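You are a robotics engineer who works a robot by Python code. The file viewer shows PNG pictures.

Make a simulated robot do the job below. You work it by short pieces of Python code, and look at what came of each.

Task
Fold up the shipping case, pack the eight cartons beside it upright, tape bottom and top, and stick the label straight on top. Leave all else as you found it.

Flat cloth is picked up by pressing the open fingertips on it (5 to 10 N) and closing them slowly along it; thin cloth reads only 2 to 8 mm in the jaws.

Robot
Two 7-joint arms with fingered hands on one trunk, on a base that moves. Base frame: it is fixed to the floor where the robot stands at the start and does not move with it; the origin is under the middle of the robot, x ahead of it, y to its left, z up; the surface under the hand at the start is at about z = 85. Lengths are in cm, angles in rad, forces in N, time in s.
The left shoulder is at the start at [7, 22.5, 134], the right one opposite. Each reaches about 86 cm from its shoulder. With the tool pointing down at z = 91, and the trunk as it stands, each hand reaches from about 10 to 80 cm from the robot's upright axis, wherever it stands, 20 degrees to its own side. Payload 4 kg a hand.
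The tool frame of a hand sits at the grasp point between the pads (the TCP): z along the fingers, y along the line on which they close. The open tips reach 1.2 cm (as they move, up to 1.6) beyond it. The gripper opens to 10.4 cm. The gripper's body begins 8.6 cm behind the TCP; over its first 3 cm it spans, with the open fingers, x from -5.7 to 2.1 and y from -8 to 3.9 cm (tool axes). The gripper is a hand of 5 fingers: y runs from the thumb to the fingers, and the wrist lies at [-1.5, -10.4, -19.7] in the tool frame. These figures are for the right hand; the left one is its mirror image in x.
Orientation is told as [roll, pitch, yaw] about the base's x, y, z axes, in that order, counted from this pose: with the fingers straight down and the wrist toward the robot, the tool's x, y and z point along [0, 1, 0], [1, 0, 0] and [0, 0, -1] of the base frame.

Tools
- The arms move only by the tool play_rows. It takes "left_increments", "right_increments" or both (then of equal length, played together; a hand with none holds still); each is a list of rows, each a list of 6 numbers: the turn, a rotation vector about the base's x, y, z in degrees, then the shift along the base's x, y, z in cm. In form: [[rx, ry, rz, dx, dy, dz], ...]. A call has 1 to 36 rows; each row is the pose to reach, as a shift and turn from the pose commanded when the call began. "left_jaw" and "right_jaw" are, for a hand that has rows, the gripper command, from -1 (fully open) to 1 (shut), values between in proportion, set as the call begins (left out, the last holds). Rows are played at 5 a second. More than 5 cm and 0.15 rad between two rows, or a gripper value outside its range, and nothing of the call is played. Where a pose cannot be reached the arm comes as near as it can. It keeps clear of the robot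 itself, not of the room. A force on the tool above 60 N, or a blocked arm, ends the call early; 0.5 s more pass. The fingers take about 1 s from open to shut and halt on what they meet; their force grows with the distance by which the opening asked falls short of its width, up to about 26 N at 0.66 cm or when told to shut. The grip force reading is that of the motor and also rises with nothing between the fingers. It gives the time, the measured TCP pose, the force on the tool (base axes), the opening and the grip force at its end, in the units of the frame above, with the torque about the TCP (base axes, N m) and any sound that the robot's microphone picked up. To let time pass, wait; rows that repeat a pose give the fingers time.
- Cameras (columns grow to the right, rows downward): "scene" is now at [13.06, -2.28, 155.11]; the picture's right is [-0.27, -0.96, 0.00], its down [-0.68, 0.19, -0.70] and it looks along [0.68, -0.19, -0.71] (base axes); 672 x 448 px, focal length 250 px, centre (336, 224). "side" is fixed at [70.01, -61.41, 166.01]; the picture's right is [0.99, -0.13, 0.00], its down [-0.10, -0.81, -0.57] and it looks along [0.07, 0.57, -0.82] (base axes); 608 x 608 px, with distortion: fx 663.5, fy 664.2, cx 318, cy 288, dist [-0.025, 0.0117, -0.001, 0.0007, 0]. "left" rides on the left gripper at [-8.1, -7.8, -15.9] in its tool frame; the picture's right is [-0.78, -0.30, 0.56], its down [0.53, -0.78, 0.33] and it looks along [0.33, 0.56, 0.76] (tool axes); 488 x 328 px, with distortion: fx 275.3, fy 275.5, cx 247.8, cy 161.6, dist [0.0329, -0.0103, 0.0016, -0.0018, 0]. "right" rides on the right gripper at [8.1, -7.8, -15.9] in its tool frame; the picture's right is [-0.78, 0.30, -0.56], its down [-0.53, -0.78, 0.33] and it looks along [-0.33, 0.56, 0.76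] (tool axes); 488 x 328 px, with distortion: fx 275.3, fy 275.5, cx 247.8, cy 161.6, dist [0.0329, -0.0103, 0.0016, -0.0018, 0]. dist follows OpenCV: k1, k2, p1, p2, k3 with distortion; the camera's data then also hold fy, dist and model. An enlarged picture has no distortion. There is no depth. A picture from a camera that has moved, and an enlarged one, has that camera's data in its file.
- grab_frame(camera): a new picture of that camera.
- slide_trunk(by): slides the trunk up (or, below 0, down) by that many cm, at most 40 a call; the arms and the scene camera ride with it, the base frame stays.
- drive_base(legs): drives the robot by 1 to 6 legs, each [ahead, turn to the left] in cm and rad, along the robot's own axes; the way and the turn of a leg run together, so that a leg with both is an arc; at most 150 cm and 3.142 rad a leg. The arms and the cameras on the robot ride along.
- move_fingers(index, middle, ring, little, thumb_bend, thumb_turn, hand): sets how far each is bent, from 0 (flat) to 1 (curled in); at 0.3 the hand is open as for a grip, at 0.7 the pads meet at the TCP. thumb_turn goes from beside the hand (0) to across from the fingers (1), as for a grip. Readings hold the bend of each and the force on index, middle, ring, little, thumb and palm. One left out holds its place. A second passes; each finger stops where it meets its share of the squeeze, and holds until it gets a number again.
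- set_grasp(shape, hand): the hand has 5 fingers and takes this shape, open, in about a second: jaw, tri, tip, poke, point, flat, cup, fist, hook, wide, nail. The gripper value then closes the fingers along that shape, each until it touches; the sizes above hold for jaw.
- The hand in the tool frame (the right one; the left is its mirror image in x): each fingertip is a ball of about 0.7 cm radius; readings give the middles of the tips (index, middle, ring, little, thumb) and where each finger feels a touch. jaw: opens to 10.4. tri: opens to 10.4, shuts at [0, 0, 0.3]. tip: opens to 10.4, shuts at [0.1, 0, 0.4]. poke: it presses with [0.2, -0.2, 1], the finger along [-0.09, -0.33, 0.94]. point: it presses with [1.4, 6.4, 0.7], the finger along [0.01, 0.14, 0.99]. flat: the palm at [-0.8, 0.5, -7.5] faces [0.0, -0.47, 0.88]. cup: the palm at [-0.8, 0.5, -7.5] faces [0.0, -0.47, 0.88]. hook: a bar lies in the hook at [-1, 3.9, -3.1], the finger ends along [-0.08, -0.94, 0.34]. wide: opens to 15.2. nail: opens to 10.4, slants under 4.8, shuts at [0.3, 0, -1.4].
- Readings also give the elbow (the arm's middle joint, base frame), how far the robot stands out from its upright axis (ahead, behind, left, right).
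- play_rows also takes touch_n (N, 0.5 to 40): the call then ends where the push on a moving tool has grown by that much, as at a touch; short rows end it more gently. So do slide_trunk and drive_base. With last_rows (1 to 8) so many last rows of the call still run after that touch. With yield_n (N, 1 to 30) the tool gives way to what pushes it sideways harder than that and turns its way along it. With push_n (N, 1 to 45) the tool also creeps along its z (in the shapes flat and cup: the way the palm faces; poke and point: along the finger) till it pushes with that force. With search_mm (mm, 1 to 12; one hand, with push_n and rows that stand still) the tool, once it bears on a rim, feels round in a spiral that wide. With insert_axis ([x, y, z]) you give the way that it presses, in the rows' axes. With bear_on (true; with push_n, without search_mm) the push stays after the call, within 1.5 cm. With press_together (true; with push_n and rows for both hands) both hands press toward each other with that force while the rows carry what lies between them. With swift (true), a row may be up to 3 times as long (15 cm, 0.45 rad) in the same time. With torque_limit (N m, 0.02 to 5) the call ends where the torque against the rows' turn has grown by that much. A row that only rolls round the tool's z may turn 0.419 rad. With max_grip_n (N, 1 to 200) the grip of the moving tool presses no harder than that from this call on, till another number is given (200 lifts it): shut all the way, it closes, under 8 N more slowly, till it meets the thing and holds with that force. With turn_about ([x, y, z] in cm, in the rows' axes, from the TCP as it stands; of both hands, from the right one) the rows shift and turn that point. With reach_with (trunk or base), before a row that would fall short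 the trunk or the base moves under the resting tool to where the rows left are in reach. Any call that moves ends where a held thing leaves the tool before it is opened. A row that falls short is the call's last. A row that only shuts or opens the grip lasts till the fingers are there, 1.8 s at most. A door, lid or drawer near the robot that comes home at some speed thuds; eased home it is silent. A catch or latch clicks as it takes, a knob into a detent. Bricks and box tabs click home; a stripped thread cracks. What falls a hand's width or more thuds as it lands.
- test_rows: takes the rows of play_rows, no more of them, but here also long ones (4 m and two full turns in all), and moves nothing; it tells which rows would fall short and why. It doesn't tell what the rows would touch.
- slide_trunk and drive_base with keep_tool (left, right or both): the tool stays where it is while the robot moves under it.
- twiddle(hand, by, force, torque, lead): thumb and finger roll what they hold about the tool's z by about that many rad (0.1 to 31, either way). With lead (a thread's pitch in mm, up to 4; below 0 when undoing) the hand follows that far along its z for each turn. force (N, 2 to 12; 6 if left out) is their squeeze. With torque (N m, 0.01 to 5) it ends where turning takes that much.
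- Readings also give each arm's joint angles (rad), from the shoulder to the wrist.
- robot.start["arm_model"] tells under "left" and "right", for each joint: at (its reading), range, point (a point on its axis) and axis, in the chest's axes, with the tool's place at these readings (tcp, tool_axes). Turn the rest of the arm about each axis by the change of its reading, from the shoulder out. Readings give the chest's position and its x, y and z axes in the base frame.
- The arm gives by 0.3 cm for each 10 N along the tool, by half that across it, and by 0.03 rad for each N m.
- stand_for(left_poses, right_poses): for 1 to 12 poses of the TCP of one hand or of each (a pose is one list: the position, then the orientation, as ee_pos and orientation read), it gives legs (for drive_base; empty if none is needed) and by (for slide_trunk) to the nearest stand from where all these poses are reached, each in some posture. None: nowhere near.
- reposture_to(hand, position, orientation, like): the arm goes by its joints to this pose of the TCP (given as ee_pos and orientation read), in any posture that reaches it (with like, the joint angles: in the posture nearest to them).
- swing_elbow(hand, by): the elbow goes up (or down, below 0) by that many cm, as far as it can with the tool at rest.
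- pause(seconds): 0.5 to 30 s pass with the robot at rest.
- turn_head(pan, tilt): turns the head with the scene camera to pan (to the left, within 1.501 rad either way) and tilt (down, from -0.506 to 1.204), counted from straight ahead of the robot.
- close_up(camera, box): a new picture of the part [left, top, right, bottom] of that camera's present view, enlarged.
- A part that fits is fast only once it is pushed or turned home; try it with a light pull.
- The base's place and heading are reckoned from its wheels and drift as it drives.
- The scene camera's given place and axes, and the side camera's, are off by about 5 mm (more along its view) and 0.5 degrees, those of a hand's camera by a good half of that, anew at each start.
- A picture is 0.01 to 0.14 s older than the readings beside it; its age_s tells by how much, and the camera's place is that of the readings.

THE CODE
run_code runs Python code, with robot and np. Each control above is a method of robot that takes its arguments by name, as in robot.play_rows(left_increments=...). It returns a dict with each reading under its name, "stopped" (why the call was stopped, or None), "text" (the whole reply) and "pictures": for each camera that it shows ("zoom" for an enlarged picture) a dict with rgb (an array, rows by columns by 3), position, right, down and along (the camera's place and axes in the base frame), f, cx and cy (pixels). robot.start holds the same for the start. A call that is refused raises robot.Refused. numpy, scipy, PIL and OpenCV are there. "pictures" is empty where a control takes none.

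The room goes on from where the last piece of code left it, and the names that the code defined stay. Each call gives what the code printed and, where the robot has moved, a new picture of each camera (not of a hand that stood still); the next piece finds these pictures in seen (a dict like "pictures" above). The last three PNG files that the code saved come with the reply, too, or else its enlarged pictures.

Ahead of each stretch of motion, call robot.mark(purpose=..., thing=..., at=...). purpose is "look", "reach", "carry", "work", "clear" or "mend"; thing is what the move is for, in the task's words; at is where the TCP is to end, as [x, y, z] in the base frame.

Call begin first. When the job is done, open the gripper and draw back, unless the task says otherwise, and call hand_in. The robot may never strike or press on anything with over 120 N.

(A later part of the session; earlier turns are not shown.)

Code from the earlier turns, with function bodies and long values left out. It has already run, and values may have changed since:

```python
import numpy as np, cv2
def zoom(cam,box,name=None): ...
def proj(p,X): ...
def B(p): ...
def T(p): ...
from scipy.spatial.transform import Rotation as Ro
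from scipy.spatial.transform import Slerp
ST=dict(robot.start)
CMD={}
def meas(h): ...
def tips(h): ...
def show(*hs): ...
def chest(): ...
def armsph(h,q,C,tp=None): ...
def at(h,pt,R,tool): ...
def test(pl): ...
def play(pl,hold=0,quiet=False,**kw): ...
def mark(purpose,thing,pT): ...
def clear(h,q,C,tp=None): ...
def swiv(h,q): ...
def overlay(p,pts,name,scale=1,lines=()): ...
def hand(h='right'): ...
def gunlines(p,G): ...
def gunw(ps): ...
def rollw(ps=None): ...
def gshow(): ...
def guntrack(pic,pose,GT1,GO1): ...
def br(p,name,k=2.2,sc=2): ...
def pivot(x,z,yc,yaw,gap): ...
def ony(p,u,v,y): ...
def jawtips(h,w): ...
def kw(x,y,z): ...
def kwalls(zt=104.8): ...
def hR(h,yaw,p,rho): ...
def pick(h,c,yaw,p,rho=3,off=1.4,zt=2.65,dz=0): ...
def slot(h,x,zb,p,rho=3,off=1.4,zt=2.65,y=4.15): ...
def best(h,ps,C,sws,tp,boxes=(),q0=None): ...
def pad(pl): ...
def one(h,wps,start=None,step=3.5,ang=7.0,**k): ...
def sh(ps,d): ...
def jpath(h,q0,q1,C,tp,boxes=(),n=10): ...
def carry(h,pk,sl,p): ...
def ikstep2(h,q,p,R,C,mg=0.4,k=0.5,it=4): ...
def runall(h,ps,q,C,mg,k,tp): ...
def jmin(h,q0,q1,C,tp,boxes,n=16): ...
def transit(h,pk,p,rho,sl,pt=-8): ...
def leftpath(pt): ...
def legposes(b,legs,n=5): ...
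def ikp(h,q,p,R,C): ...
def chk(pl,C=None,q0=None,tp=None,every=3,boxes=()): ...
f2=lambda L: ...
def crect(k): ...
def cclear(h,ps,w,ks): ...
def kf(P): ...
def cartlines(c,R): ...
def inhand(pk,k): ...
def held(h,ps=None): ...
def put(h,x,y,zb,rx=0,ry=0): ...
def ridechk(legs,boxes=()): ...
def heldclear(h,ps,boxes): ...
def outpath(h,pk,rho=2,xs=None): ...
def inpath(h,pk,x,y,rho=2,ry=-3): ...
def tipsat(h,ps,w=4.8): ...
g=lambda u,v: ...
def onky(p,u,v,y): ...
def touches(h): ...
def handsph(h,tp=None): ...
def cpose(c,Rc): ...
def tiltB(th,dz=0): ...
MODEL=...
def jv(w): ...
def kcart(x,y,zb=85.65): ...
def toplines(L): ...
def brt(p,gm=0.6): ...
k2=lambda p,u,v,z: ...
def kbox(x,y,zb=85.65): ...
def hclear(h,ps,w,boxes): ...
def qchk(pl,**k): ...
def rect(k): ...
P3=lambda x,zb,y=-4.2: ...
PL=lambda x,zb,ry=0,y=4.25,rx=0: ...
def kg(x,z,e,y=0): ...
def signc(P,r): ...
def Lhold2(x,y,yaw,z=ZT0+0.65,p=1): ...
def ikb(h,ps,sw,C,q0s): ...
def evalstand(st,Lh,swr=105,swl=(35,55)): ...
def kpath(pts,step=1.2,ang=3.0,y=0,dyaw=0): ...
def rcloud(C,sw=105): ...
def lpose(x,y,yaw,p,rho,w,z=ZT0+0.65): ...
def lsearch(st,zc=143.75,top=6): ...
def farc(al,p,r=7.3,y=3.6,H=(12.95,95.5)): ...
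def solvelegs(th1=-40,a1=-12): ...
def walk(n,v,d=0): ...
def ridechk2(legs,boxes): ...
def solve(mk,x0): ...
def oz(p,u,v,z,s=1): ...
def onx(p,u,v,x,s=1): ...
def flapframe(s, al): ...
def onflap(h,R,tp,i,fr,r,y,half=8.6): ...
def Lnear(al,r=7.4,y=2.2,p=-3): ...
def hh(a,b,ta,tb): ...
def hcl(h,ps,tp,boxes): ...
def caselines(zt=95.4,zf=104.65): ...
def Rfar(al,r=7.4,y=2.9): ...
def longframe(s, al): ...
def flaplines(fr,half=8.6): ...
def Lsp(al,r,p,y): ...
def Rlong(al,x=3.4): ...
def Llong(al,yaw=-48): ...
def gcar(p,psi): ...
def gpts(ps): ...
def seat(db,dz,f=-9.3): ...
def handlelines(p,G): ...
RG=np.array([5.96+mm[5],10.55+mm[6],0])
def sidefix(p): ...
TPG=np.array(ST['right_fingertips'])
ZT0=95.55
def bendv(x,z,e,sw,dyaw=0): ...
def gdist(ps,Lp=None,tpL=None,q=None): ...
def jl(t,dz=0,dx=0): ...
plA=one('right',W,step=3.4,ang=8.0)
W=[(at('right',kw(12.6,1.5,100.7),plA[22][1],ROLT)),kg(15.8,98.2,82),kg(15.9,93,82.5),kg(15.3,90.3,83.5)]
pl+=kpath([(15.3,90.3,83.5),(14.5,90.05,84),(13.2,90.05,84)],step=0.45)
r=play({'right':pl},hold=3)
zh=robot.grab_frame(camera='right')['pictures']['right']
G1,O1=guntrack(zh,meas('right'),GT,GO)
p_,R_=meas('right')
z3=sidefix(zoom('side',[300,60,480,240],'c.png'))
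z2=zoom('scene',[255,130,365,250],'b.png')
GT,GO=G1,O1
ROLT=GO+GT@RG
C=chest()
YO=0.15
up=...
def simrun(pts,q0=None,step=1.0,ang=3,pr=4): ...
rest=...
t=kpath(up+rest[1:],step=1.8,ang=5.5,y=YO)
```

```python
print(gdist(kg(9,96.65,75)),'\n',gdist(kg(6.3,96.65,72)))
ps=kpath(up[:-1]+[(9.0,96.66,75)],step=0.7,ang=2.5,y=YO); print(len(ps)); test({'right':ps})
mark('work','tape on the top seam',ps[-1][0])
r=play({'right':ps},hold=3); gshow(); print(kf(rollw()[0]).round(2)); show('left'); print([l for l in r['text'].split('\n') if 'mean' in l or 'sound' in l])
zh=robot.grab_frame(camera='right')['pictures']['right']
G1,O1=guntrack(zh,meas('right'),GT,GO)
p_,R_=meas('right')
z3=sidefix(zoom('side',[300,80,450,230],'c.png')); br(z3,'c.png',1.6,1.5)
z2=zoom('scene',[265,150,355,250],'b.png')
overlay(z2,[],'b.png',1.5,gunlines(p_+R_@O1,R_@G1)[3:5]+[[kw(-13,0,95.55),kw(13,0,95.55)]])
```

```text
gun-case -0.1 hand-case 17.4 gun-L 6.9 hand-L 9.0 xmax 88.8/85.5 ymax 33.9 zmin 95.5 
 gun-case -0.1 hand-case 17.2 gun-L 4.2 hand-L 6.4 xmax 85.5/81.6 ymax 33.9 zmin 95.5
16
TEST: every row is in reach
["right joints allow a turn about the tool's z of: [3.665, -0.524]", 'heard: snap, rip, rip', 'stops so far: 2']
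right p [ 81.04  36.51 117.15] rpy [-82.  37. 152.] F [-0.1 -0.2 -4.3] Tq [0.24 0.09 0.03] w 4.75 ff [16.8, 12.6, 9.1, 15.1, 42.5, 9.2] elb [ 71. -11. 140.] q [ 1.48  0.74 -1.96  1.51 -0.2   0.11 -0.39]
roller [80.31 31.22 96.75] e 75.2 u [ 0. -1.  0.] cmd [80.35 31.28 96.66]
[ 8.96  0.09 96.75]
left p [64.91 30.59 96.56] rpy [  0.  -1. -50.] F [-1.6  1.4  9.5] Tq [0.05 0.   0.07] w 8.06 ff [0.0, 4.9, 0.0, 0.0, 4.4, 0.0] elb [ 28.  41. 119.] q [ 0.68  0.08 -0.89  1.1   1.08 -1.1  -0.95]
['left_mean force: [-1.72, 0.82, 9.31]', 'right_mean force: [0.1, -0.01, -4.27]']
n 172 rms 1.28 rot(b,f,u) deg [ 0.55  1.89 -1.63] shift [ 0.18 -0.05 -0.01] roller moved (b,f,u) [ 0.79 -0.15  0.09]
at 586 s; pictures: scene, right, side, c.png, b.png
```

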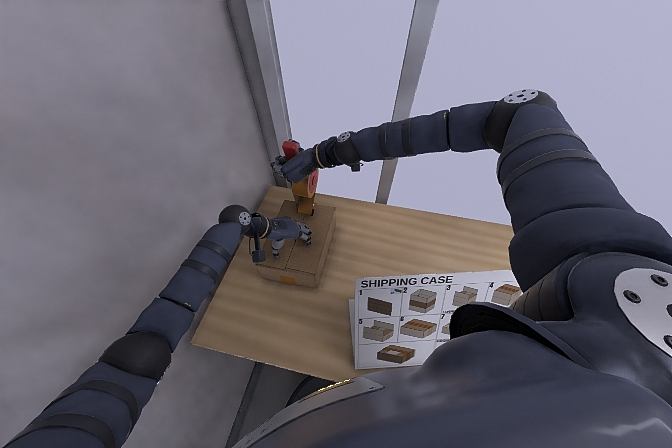

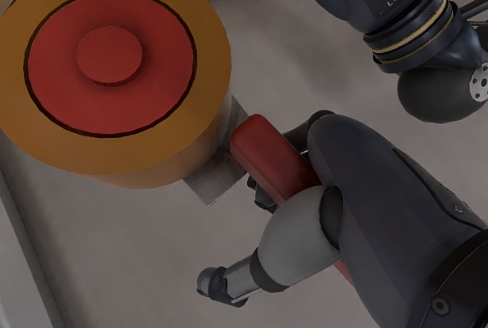

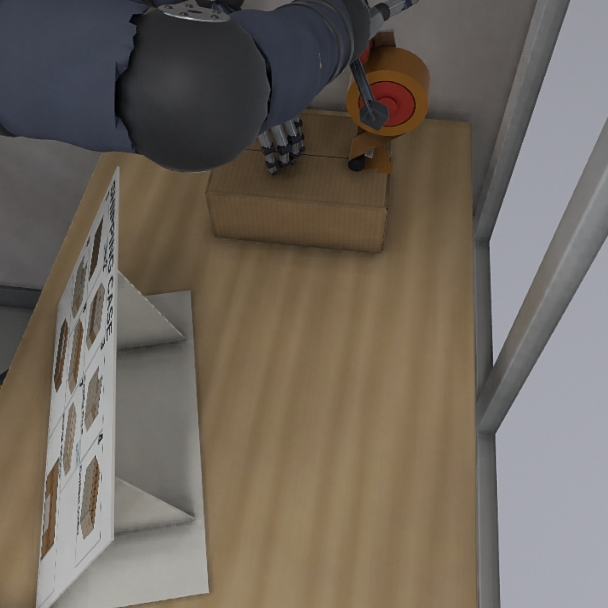

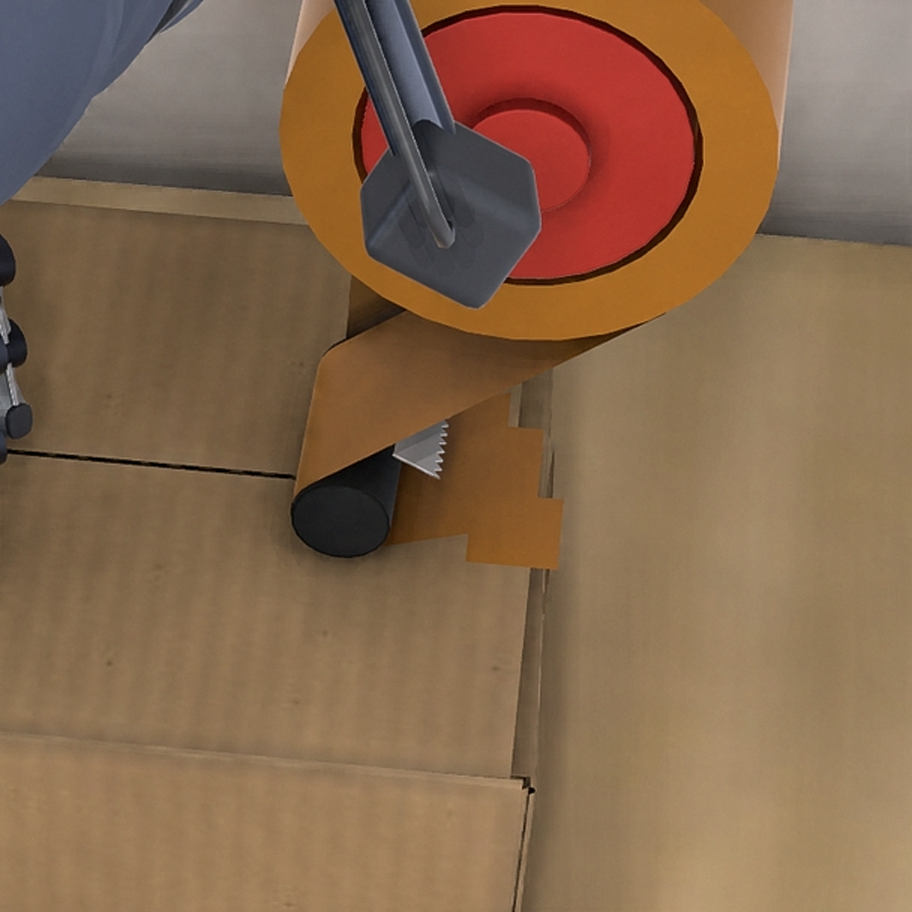

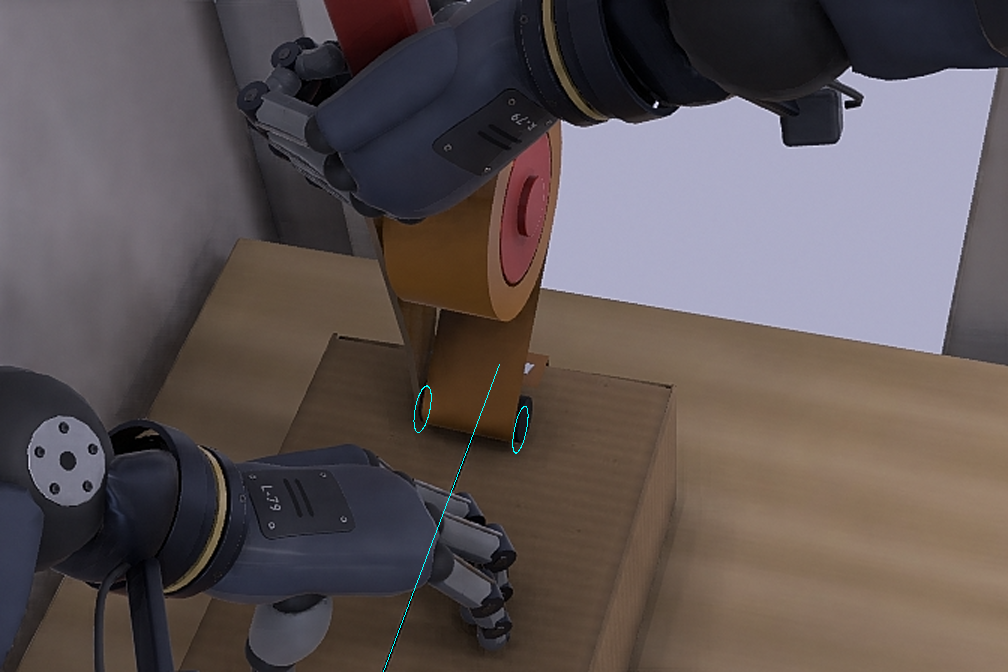

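```python
print(r['text'])
z3=sidefix(zoom('side',[345,115,410,180],'c.png')); br(z3,'c.png',1.9,1.8)
z2=zoom('scene',[295,190,335,225],'b.png'); br(z2,'b.png',2.0,1.6)
zl=robot.grab_frame(camera='left')['pictures']['left']; br(zl,'a.png',1.5,2)
```

```text
time: 586.0
left_ee_pos: [70.38, 13.98, 96.56]
left_orientation: [0.003, -0.018, -1.121]
left_contact_force: [-1.2, 1.7, 9.5]
left_mean force: [-1.72, 0.82, 9.31]
left_torque: [0.05, -0.01, 0.07]
left_width: 8.06
left_grip_force: 0.5
left_shape: jaw
left_bend: [0.39, 0.4, 0.38, 0.39, 0.39, 0.98]
left_finger forces: [0.0, 4.9, 0.0, 0.0, 4.4, 0.0]
left_fingertips: [[-0.56, 4.86, 0.33], [0.96, 4.61, 0.36], [2.82, 4.94, 0.0], [4.3, 4.93, -1.54], [-0.03, -5.09, 0.34]]
left_touch: [-, [0.86, 4.57, 1.2], -, -, [-0.5, -5.71, 1.0]]
left_joint angles: [0.682, 0.082, -0.885, 1.105, 1.084, -1.103, -0.953]
left_elbow: [37.23, 32.67, 118.88]
right_ee_pos: [87.47, 15.82, 117.15]
right_orientation: [-1.43, 0.65, 2.413]
right_contact_force: [-0.2, -0.2, -4.3]
right_mean force: [0.1, -0.01, -4.27]
right_torque: [0.25, 0.03, 0.03]
right_width: 4.75
right_grip_force: 52.5
right_shape: fingers
right_bend: [0.86, 0.9, 0.9, 0.9, 0.34, 1.0]
right_finger forces: [16.8, 12.6, 9.1, 15.1, 42.5, 9.2]
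right_fingertips: [[0.77, -0.04, -3.57], [-0.93, -0.51, -4.1], [-2.51, -0.91, -4.59], [-4.03, -0.33, -5.44], [0.4, -4.88, 0.33]]
right_touch: [[0.82, -0.21, -4.0], [-0.82, -0.75, -4.55], [-1.99, -1.51, -4.85], [-3.52, -0.9, -5.76], [0.4, -2.32, -7.31]]
right_joint angles: [1.48, 0.742, -1.963, 1.508, -0.197, 0.113, -0.387]
right_elbow: [66.77, -27.54, 140.46]
right joints allow a turn about the tool's z of: [3.665, -0.524]
trunk travel left (down, up): [-93.1, 0.9]
robot x, y, heading: [20.2, -0.32, 0.402]
stands out: [71.5, 27.0, 31.7, 51.2]
chest position: [19.88, -0.44, 143.58]
chest axes: [[0.9195, 0.3932, 0.0004], [-0.3932, 0.9195, -0.0002], [-0.0005, 0.0, 1.0]]
head pan, tilt: [-0.422, 0.951]
heard: snap, rip, rip
stops so far: 2
at 586 s; pictures: c.png, b.png, a.png
```

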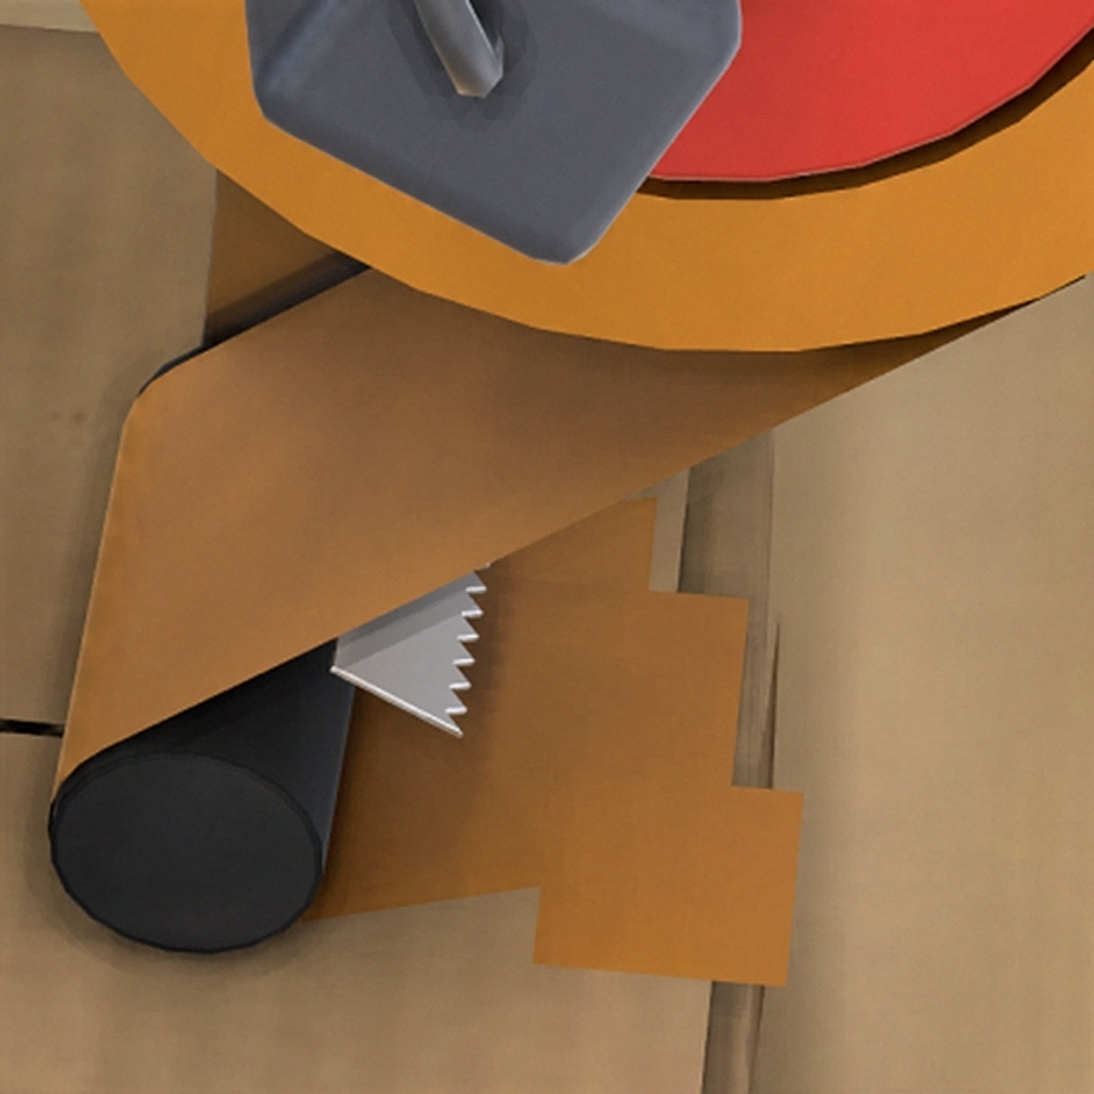

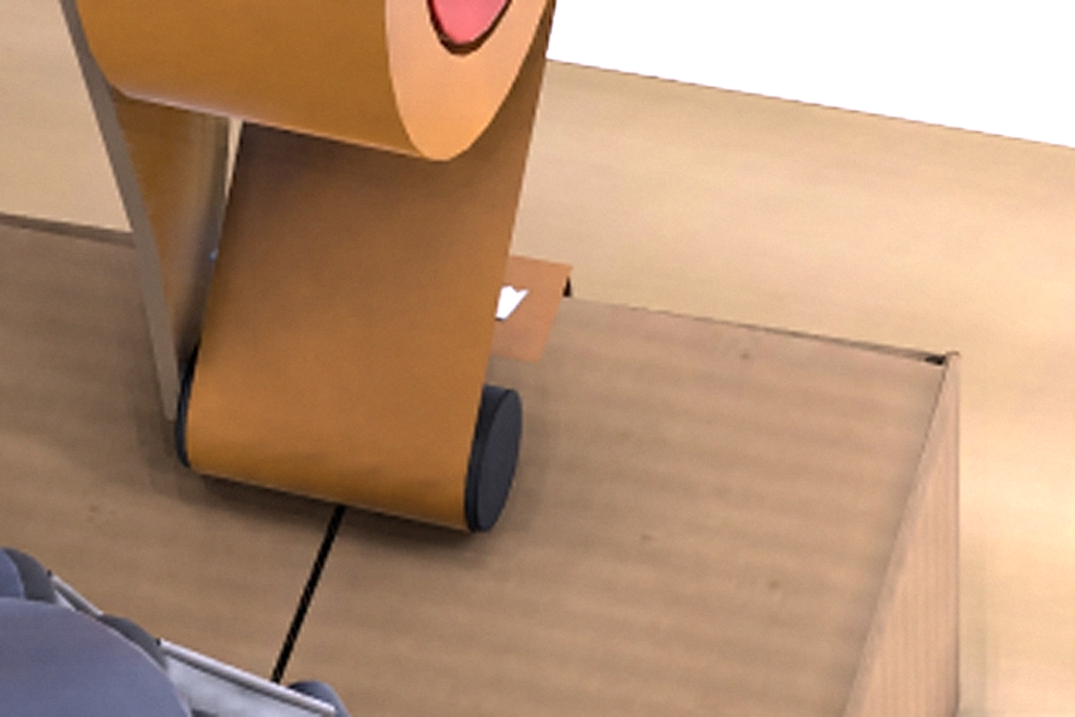

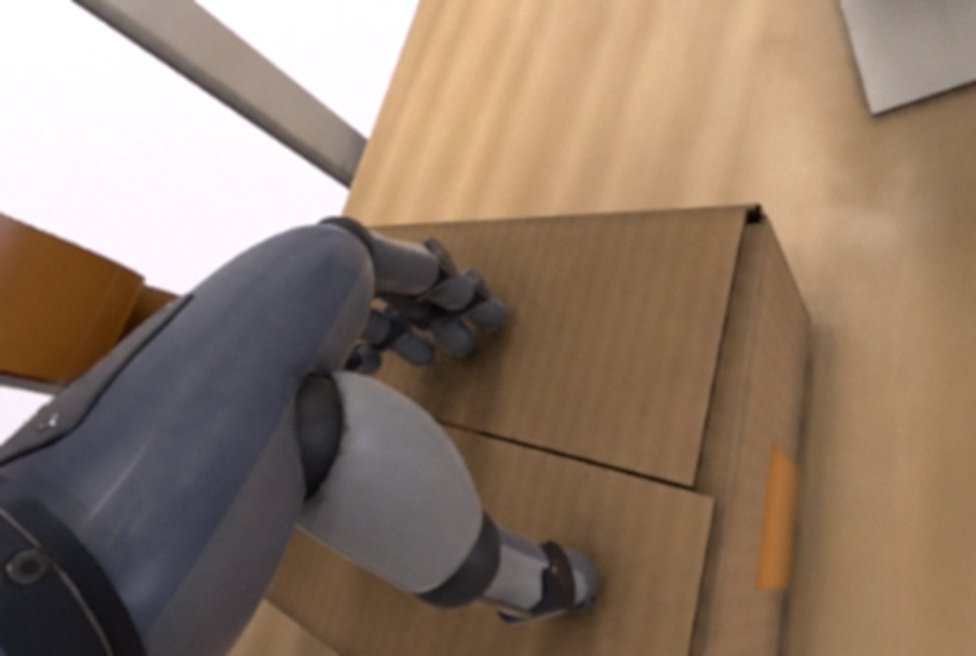

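```python
zz=dict(z3); 
print('roller end (side cam)',kf(T(ony(z3,187/1.8,852/1.8,kw(0,-2.55,0)[1]))) if 'ony' in globals() else None)
p_,R_=meas('right'); print('model',kf(p_+R_@(O1+G1@(RG+[0,0,2.6]))).round(2),'old',kf(p_+R_@(GO+GT@(RG+[0,0,2.6]))).round(2))
print((proj(z3,[B(p_+R_@(O1+G1@(RG+[0,0,2.6]))),B(p_+R_@(GO+GT@(RG+[0,0,2.6])))])*1.8).round(0))
ps=kpath([(9.0,96.66,75),(9.0,96.3,74.5)],step=0.12,ang=2.5,y=YO)
r=play({'right':ps},hold=3); gshow(); print(kf(rollw()[0]).round(2)); show('left'); print([l for l in r['text'].split('\n') if 'mean' in l or 'sound' in l])
z3=sidefix(zoom('side',[340,115,405,180],'c.png')); br(z3,'c.png',1.9,1.5)
```

```text
roller end (side cam) [-0.84 15.89 96.83]
model [ 8.12 -2.61 96.79] old [ 8.96 -2.51 96.75]
[[158. 856.]
 [255. 859.]]
["right joints allow a turn about the tool's z of: [3.665, -0.524]", 'heard: rip', 'stops so far: 2']
right p [ 80.95  36.48 117.15] rpy [-82.  38. 152.] F [1.2 0.7 4.4] Tq [-0.15  0.07  0.02] w 4.86 ff [17.8, 13.1, 9.7, 15.2, 44.8, 12.4] elb [ 72. -10. 140.] q [ 1.49  0.73 -1.98  1.51 -0.2   0.1  -0.38]
roller [80.38 31.08 96.77] e 74.7 u [ 0.   -1.    0.01] cmd [80.35 31.28 96.3 ]
[ 9.03 -0.06 96.77]
left p [64.82 30.47 96.59] rpy [  0.  -1. -50.] F [0.1 0.8 7.2] Tq [ 0.05 -0.01  0.04] w 8.07 ff [0.1, 4.4, 0.0, 0.1, 4.0, 0.0] elb [ 28.  40. 119.] q [ 0.68  0.08 -0.89  1.1   1.08 -1.1  -0.95]
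['left_mean force: [-0.5, 1.12, 8.81]', 'right_mean force: [0.36, 0.35, 5.01]']
at 587 s; pictures: scene, side, c.png
```

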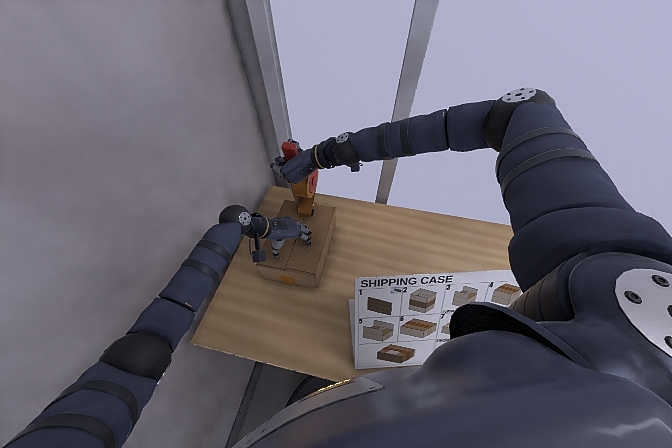

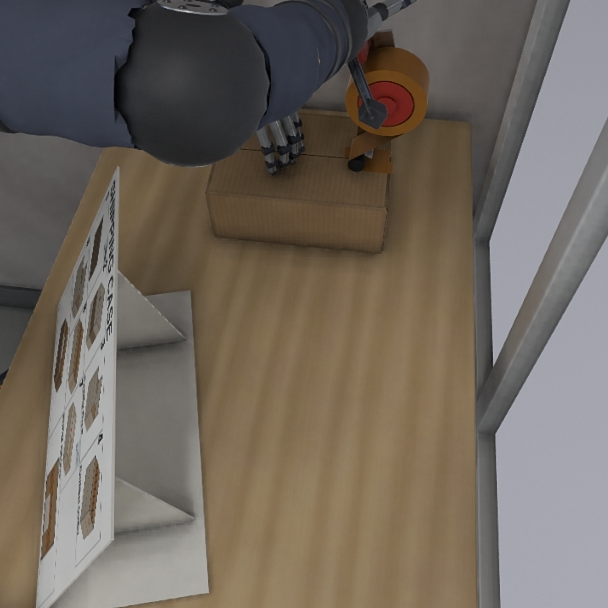

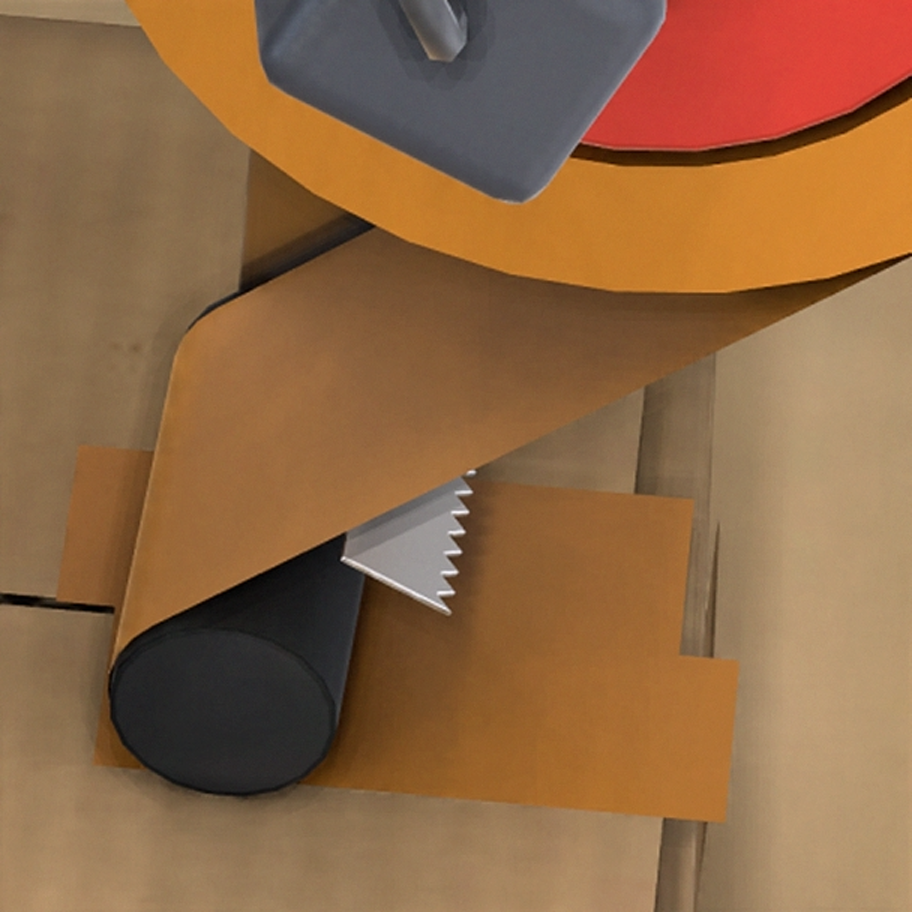

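```python
zh=robot.grab_frame(camera='right')['pictures']['right']
G1,O1=guntrack(zh,meas('right'),GT,GO); GT,GO=G1,O1; ROLT=GO+GT@RG; gshow(); print(kf(rollw()[0]).round(2),kf(rollw(CMD['right'])[0]).round(2))
TPG=np.array(ST['right_fingertips'])
rest=[(6.3,96.4,72),(1.5,96.4,62),(-2.5,96.35,52),(-7.5,96.3,40),(-12.6,96.2,32),(-13.6,95.5,31),(-14.2,89.9,31),(-14.2,89.9,57)]
RP_=kpath(rest,step=1.5,ang=5,y=YO)
hsR,hrR=handsph('right',TPG)
GP=np.concatenate([gunw(p) for p in RP_]); HP=np.concatenate([hsR@p[1].T+p[0] for p in RP_]); HR=np.tile(hrR,len(RP_))
C=chest(); qL=np.array(ST['left_joint angles'])
def evalL(x,y,yaw,p,rho,w):
    ps,tp,i=lpose(x,y,yaw,p,rho,w,z=ZT0+0.65)
    q=qL.copy(); cur=CMD['left']
    for s_ in one('left',[ps],step=3,ang=8): q,e1,e2=ikp('left',q,*s_,C)
    A,ra=armsph('left',q,C,tp); tw=tp@ps[1].T+ps[0]
    dg=(np.linalg.norm(GP[:,None]-A[None],axis=2)-ra[None]).min(); dh=(np.linalg.norm(HP[:,None]-A[None],axis=2)-ra[None]-HR[:,None]).min()
    return dg,dh,(55.3-A[:,1]-ra).min(),max(e1,e2*20),kf(tw)
print(evalL(-9,7.4,-65,14,8,8.3))
res=[]
for x in (-10,-6,-2,2):
  for yaw in (-80,-65,-50,-35,-20):
    for p in (0,14,25):
      for rho in (-5,8,20):
        a=evalL(x,7.2,yaw,p,rho,8.3); res.append((min(a[0],a[1],a[2]-1)-a[3]*3,x,yaw,p,rho,*a[:4],a[4][4,1],a[4][4,2]))
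res.sort(reverse=True)
for z in res[:12]: print(np.round(z,1))
```

```text
n 172 rms 1.30 rot(b,f,u) deg [ 0.12  2.42 -1.76] shift [ 0.15 -0.03  0.07] roller moved (b,f,u) [ 0.8  -0.13 -0.03]
roller [79.63 31.09 96.78] e 76.5 u [-0.04 -1.   -0.  ] cmd [79.59 31.29 96.3 ]
[ 8.28 -0.04 96.78] [ 8.24  0.16 96.3 ]
(np.float64(1.2823383969917401), np.float64(3.997994130670676), np.float64(3.5177293657249322), np.float64(0.012697277790347516), array([[ -9.  ,   7.4 ,  96.2 ],
       [ -7.47,   8.13,  96.39],
       [ -5.96,   8.62,  96.98],
       [ -4.64,   8.83,  98.63],
       [-12.78,  16.1 ,  98.73]]))
[  1.4  -2.  -50.    0.   20.    1.4   1.4   4.7   0.   15.   96.5]
[  1.3   2.  -50.    0.   20.    1.3   1.8   4.7   0.   15.   96.5]
[  1.2  -6.  -35.    0.   -5.    1.2   1.3   2.7   0.   11.9  96.4]
[  1.2  -6.  -80.   14.    8.    1.2   5.3   3.6   0.   16.6  98.7]
[  1.2  -6.  -65.   14.    8.    1.2   3.5   4.7   0.   15.9  98.7]
[  1.2 -10.  -50.    0.   20.    1.3   1.2   3.5   0.   15.   96.5]
[  1.1  -2.  -80.   14.    8.    1.2   5.7   3.6   0.   16.6  98.7]
[  1.1  -2.  -65.   14.    8.    1.1   3.    4.7   0.   15.9  98.7]
[  1.1 -10.  -35.    0.   -5.    1.1   1.6   2.8   0.   11.9  96.4]
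[  1.  -10.  -80.   14.    8.    1.1   4.5   3.6   0.   16.6  98.7]
[  1.   -6.  -50.    0.   20.    1.3   1.    4.4   0.   15.   96.5]
[  1.  -10.  -80.   14.   20.    1.    4.2   2.4   0.   16.5  98.7]
at 587 s; pictures: none, as the robot has not moved
```

```python
print(evalL(-9,7.6,-65,14,8,9.2)[:4], jv(9.2), jv(8.05))
Lh,tpL,iL=lpose(-9,7.6,-65,14,8,9.2,z=ZT0+0.7-0.5)
print(Lh[0].round(2),kf(tpL@Lh[1].T+Lh[0]).round(2),iL)
cur=CMD['left']; print(cur[0])
mid=(cur[0]*0.45+Lh[0]*0.55+[0,0,2.0],Slerp([0,1],Ro.from_matrix([cur[1],Lh[1]]))(0.55).as_matrix())
lp=one('left',[sh(cur,(0,0.2,1.7)),mid,sh(Lh,(0,-0.3,1.6)),sh(Lh,(0,0,0.5))],step=2.2,ang=5)+[sh(Lh,(0,0,0.2)),Lh]
for s_ in lp: print(kf(tpL@s_[1].T+s_[0])[[0,1,4]].round(1).tolist())
rp=kpath([(8.24,96.3,76.5),(6.3,96.38,73)],step=2.0/len(lp)+1e-3,ang=5,y=YO); rp=(rp+[rp[-1]]*len(lp))[:len(lp)]
pl={'left':lp,'right':rp}; q=chk(pl,tp={'left':tpL,'right':TPG},every=3); test(pl)
print([round(float((np.linalg.norm(gunw(b_)[:,None]-(handsph('left',tpL)[0]@a_[1].T+a_[0])[None],axis=2)-handsph('left',tpL)[1][None]).min()),1) for a_,b_ in zip(lp,rp)])
```

```text
(np.float64(1.6844238782637615), np.float64(4.598143171622061), np.float64(3.270724309992339), np.float64(0.013964063959930193)) -0.7692307692307689 -0.5480769230769231
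[60.5  43.4  97.44] [[ -9.     7.6   95.75]
 [ -7.47   8.33  95.94]
 [ -5.96   8.82  96.53]
 [ -4.64   9.03  98.18]
 [-13.18  17.08  98.49]] 0
[64.8  30.55 96.51]
[[-3.6, -4.9, 97.5], [-2.3, -3.8, 97.4], [-10.0, 3.7, 97.4]]
[[-3.9, -4.3, 98.1], [-2.5, -3.3, 98.1], [-10.0, 4.5, 98.3]]
[[-4.6, -2.6, 98.2], [-3.3, -1.6, 98.2], [-10.5, 6.4, 98.8]]
[[-5.6, -0.3, 98.1], [-4.2, 0.6, 98.2], [-11.1, 8.8, 99.2]]
[[-6.6, 1.8, 98.0], [-5.1, 2.7, 98.1], [-11.8, 11.1, 99.4]]
[[-7.5, 3.9, 97.8], [-6.1, 4.8, 97.9], [-12.4, 13.3, 99.7]]
[[-8.5, 6.0, 97.6], [-7.0, 6.8, 97.7], [-13.0, 15.5, 99.9]]
[[-9.0, 7.4, 97.3], [-7.5, 8.1, 97.5], [-13.2, 16.8, 100.1]]
[[-9.0, 7.6, 96.2], [-7.5, 8.3, 96.4], [-13.2, 17.1, 99.0]]
[[-9.0, 7.6, 96.0], [-7.5, 8.3, 96.1], [-13.2, 17.1, 98.7]]
[[-9.0, 7.6, 95.8], [-7.5, 8.3, 95.9], [-13.2, 17.1, 98.5]]
0 l [65. 31. 98.] elb [ 28.  41. 119.] [ 0.7  0.1 -0.9  1.1  1.1 -1.1 -0.9] || r [ 80.  37. 117.] elb [ 71. -10. 140.] [ 1.5  0.7 -2.   1.5 -0.2  0.2 -0.4]
3 l [63. 35. 99.] elb [ 27.  44. 120.] [ 0.7  0.2 -0.9  1.2  1.1 -1.2 -1. ] || r [ 80.  37. 117.] elb [ 71. -10. 140.] [ 1.5  0.7 -2.   1.5 -0.2  0.1 -0.4]
6 l [61. 42. 99.] elb [ 26.  46. 122.] [ 0.8  0.3 -0.9  1.2  1.1 -1.3 -1.1] || r [ 79.  37. 117.] elb [ 71. -11. 141.] [ 1.5  0.7 -2.   1.6 -0.2  0.1 -0.4]
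9 l [61. 43. 98.] elb [ 26.  46. 122.] [ 0.8  0.3 -0.9  1.2  1.1 -1.3 -1.2] || r [ 78.  37. 117.] elb [ 71. -11. 141.] [ 1.5  0.7 -2.   1.6 -0.2  0.  -0.4]
10 l [61. 43. 97.] elb [ 26.  46. 122.] [ 0.8  0.3 -0.9  1.1  1.1 -1.2 -1.2] || r [ 78.  37. 117.] elb [ 71. -11. 141.] [ 1.5  0.7 -2.   1.6 -0.2  0.  -0.4]
n 11 {'l sign': (20.0, 0, 18), 'l err': (-0.0, 10, 0), 'l wall': (1.7, 7, 7), 'l elbwall': (1.7, 7, 7), 'r sign': (22.1, 10, 16), 'r err': (-0.0, 10, 0), 'arms': (6.7, 2, 0)}
TEST: every row is in reach
[5.7, 5.4, 5.6, 6.2, 6.9, 7.9, 9.2, 9.8, 10.1, 10.0, 9.9]
at 587 s; pictures: scene, side
```

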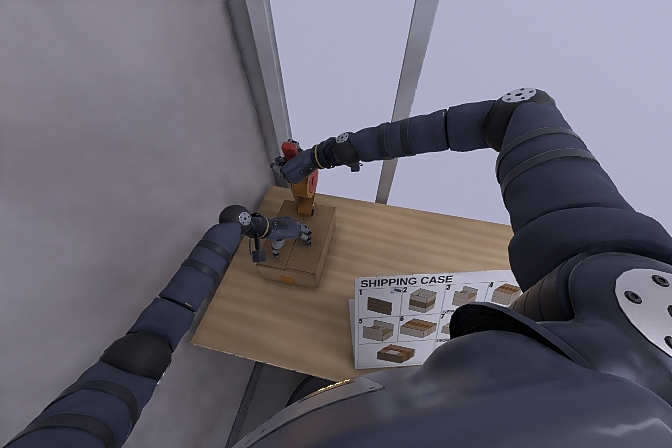

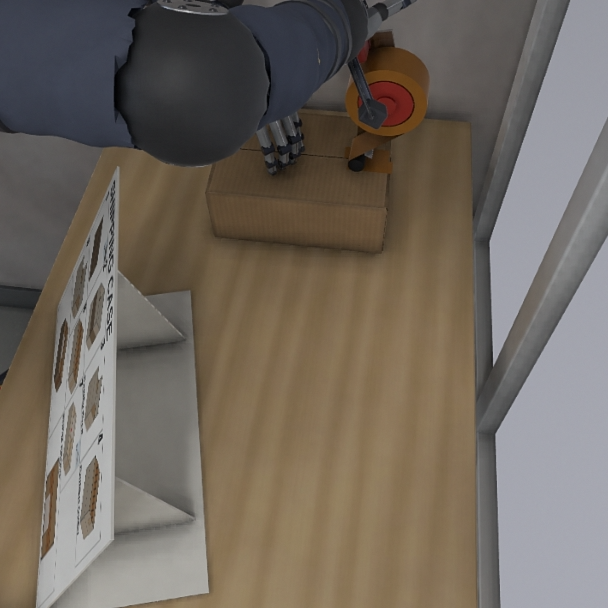

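```python
MODEL[:]=[.6,1]; q=chk(pl,tp={'left':tpL,'right':TPG},every=0); MODEL[:]=[.5,.5]
mark('work','top flaps of the shipping case',Lh[0])
r=play(pl,hold=3,left_jaw=jv(9.2)); gshow(); print(kf(rollw()[0]).round(2)); print(kf(tips('left')).round(2)); print([l for l in r['text'].split('\n') if 'mean' in l or 'sound' in l])
z3=sidefix(zoom('side',[200,70,420,260],'c.png')); br(z3,'c.png',1.7,1.5)
z2=zoom('scene',[225,160,365,300],'b.png'); br(z2,'b.png',1.4,1.5)
```

```text
n 11 {'l sign': (20.0, 0, 18), 'l err': (-0.0, 10, 0), 'l wall': (0.3, 7, 7), 'l elbwall': (0.3, 7, 7), 'r sign': (22.1, 10, 16), 'r err': (-0.0, 10, 0), 'arms': (6.7, 2, 0)}
["left joints allow a turn about the tool's z of: [1.047, -2.094]", "right joints allow a turn about the tool's z of: [3.491, -3.316]", 'heard: rip', 'stops so far: 2']
left p [60.43 43.27 97.74] rpy [  8.  12. -63.] F [-4.3  0.6 16. ] Tq [-0.79 -0.14 -0.22] w 9.33 ff [15.3, 0.1, 0.1, 0.1, 0.0, 0.0] elb [ 26.  47. 121.] q [ 0.78  0.27 -0.92  1.15  1.09 -1.25 -1.24]
right p [ 77.61  36.83 117.05] rpy [-84.  42. 154.] F [0.3 0.4 3.2] Tq [-0.05 -0.06  0.04] w 4.8 ff [17.0, 12.9, 9.7, 15.2, 44.5, 14.8] elb [ 72. -10. 141.] q [ 1.51  0.73 -2.02  1.61 -0.24  0.01 -0.41]
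roller [77.97 31.22 96.7 ] e 72.4 u [ 0.01 -1.    0.01] cmd [77.65 31.27 96.38]
[ 6.62  0.09 96.7 ]
[[ -9.13   7.52  96.07]
 [ -7.53   8.11  96.35]
 [ -6.09   8.75  96.95]
 [ -4.78   8.84  98.87]
 [-13.14  17.03  98.62]]
['left_mean force: [-3.62, 1.53, 15.4]', 'right_mean force: [0.22, 0.07, 3.75]']
at 590 s; pictures: scene, right, left, side, c.png, b.png
```

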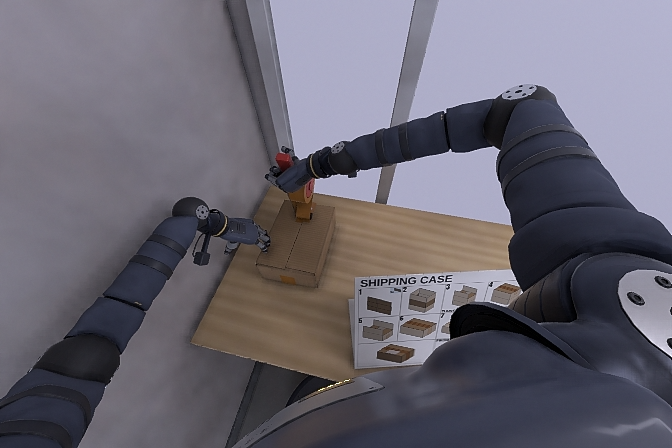

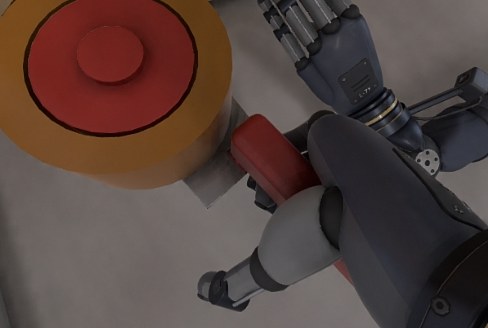

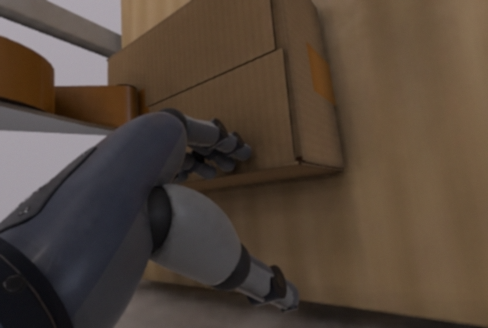

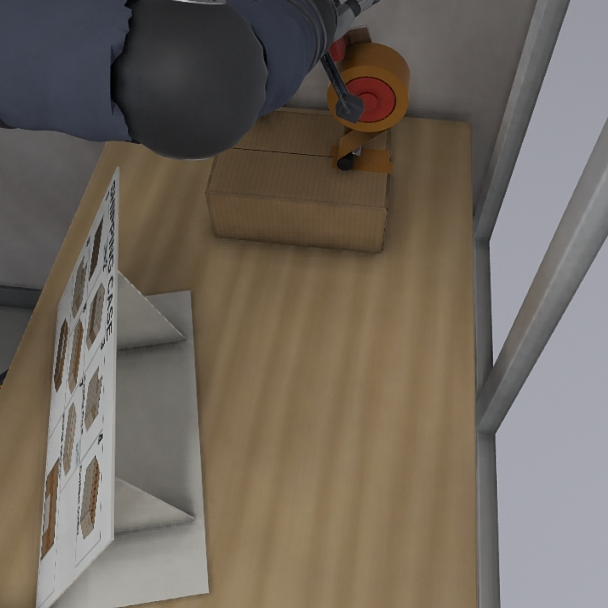

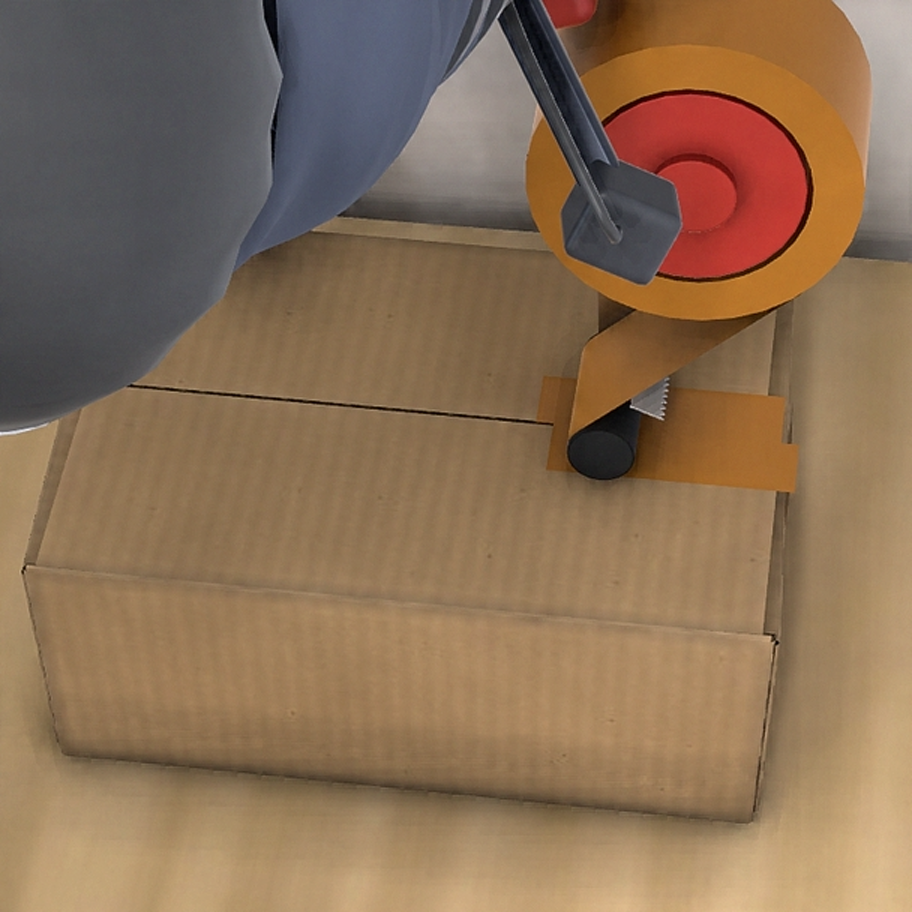

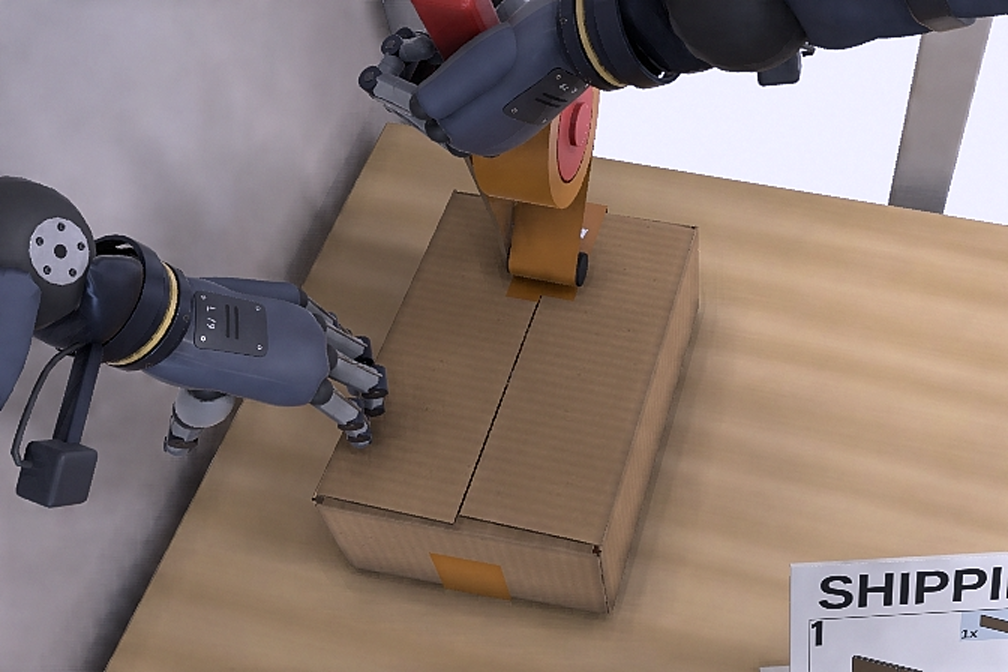

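```python
C=chest(); YO=0.1
run1=[(6.3,96.38,73),(1.5,96.35,63),(-2.5,96.3,53),(-7.5,96.2,42),(-11.0,96.12,35)]
run2=[(-11.0,96.12,35),(-12.9,96.1,32),(-13.3,95.5,31),(-13.1,89.9,31),(-13.1,89.9,57)]
for m in ([.5,.5],[.6,1]):
    MODEL[:]=m; ps,Q=simrun(run1+run2[1:],step=1.3,ang=4,pr=4)
MODEL[:]=[.5,.5]
t=kpath(run1+run2[1:],step=1.5,ang=4.5,y=YO); print(len(t)); test({'right':t})
q=chk({'right':t},tp={'right':TPG},every=0)
```

```text
0 [ 5.   0.1 96.4] [ 1.5   0.73 -2.03  1.69 -0.26 -0.09 -0.43] err 0.0 sign 20.0 sw 109
4 [ 0.   0.1 96.3] [ 1.47  0.65 -2.1   1.95 -0.25 -0.53 -0.61] err 0.0 sign 12.2 sw 108
8 [-5.   0.1 96.2] [ 1.3   0.49 -2.08  2.07 -0.3  -0.96 -0.84] err 0.0 sign 6.7 sw 99
12 [-10.1   0.1  96.1] [ 1.1   0.29 -2.09  2.05 -0.41 -1.28 -1.04] err 0.0 sign 4.7 sw 86
16 [-13.2   0.1  94. ] [ 0.91  0.18 -2.09  1.92 -0.54 -1.37 -1.15] err 0.0 sign 3.4 sw 74
20 [-13.1   0.1  89.9] [ 0.84  0.22 -2.06  1.83 -0.61 -1.26 -1.09] err 0.0 sign 1.6 sw 72
24 [-13.1   0.1  89.9] [ 0.96  0.38 -1.96  1.98 -0.44 -1.04 -0.96] err 0.0 sign 3.6 sw 79
26 [-13.1   0.1  89.9] [ 1.02  0.47 -1.92  2.01 -0.35 -0.9  -0.89] err 0.0 sign 3.8 sw 83
0 [ 5.   0.1 96.4] [ 1.5   0.73 -2.03  1.69 -0.24 -0.09 -0.45] err 0.0 sign 20.0 sw 108
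4 [ 0.   0.1 96.3] [ 1.38  0.69 -1.98  1.95 -0.16 -0.52 -0.78] err 0.0 sign 12.2 sw 102
8 [-5.   0.1 96.2] [ 1.2   0.53 -1.97  2.07 -0.28 -0.93 -0.96] err 0.0 sign 6.7 sw 92
12 [-10.1   0.1  96.1] [ 0.99  0.34 -1.97  2.05 -0.44 -1.23 -1.16] err 0.0 sign 4.7 sw 78
16 [-13.2   0.1  94. ] [ 0.8   0.24 -1.97  1.92 -0.6  -1.3  -1.27] err 0.0 sign 2.3 sw 65
20 [-13.1   0.1  89.9] [ 0.75  0.26 -1.95  1.83 -0.65 -1.19 -1.19] err 0.0 sign 0.9 sw 64
24 [-13.1   0.1  89.9] [ 0.86  0.42 -1.85  1.98 -0.44 -1.   -1.08] err 0.0 sign 3.0 sw 72
26 [-13.1   0.1  89.9] [ 0.91  0.5  -1.8   2.01 -0.33 -0.87 -1.01] err 0.0 sign 3.8 sw 76
23
TEST: every row is in reach
n 23 {'r sign': (1.3, 16, 10), 'r err': (-0.0, 22, 0), 'arms': (4.9, 7, 0)}
at 590 s; pictures: scene, side
```

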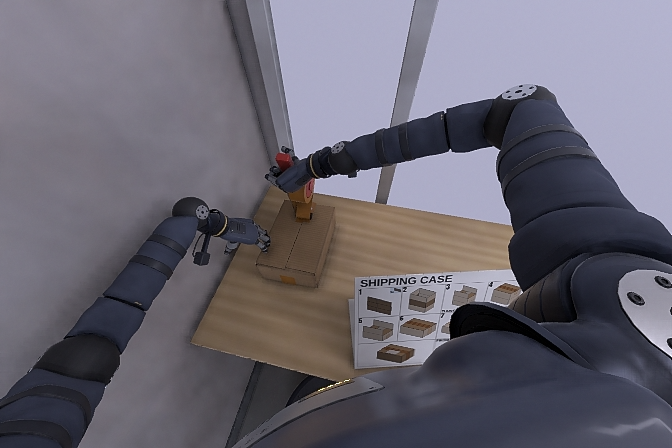

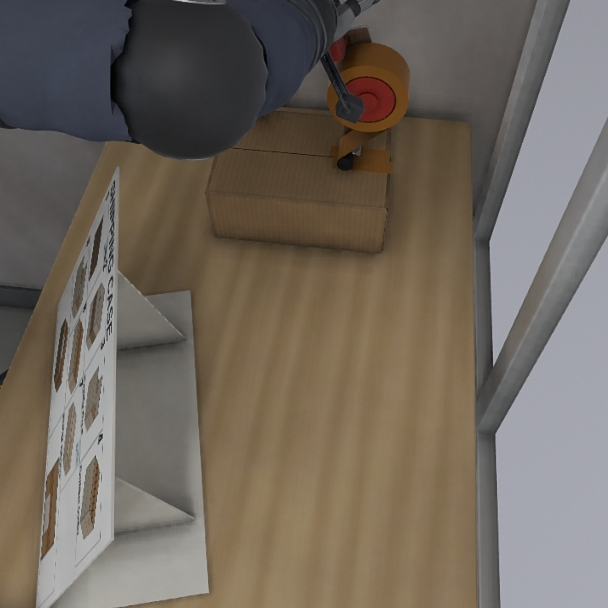

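```python
ps=kpath(run1,step=1.25,ang=3.2,y=YO); n=len(ps); print(n)
L1=sh(CMD['left'],(0,0,0.06))
mark('work','tape on the top seam',ps[-1][0])
r=play({'right':ps,'left':[L1]*n},hold=3); gshow(); print(kf(rollw()[0]).round(2)); print(kf(tips('left')).round(2)[0]); print([l for l in r['text'].split('\n') if 'mean' in l or 'sound' in l])
C=chest(); qn=np.array(ST['right_joint angles']); print(swiv('right',qn),clear('right',qn,C,TPG))
zh=robot.grab_frame(camera='right')['pictures']['right']
G1,O1=guntrack(zh,meas('right'),GT,GO)
z3=sidefix(zoom('side',[170,50,420,270],'c.png')); br(z3,'c.png',1.7,1.5)
z2=zoom('scene',[225,160,365,300],'b.png'); br(z2,'b.png',1.4,1.5)
zl=robot.grab_frame(camera='left')['pictures']['left']; br(zl,'a.png',1.7,2)
```

```text
14
["left joints allow a turn about the tool's z of: [1.047, -1.047]", "right joints allow a turn about the tool's z of: [3.665, -2.094]", 'heard: rip, rip, rip', 'stops so far: 2']
right p [ 47.54  36.58 112.12] rpy [-136.   69.  108.] F [-0.9 -0.9  4.2] Tq [-0.32 -0.7  -0.06] w 4.88 ff [12.9, 11.7, 9.1, 14.9, 45.3, 22.8] elb [ 65.   5. 129.] q [ 1.14  0.19 -2.17  2.03 -0.4  -1.38 -1.  ]
left p [60.43 43.52 97.82] rpy [  8.  13. -63.] F [-3.4  1.3 13.8] Tq [-0.67 -0.16 -0.16] w 9.31 ff [13.6, 0.1, 0.0, 0.0, 0.0, 0.0] elb [ 26.  47. 122.] q [ 0.78  0.27 -0.92  1.16  1.09 -1.26 -1.23]
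roller [60.54 31.16 96.38] e 33.9 u [ 0.01 -1.    0.  ] cmd [60.35 31.16 96.12]
[-10.81   0.1   96.38]
[-9.18  7.72 96.19]
['left_mean force: [-4.19, 3.31, 14.43]', 'right_mean force: [0.14, 0.14, 2.38]']
89.17843248822193 sign 5.6(18) wall 17.4(36) elb [ 65.   4. 129.]
n 167 rms 1.40 rot(b,f,u) deg [ 0.81  2.87 -1.18] shift [ 0.08 -0.04 -0.  ] roller moved (b,f,u) [ 0.53 -0.11  0.14]
at 594 s; pictures: scene, right, side, c.png, b.png, a.png
```

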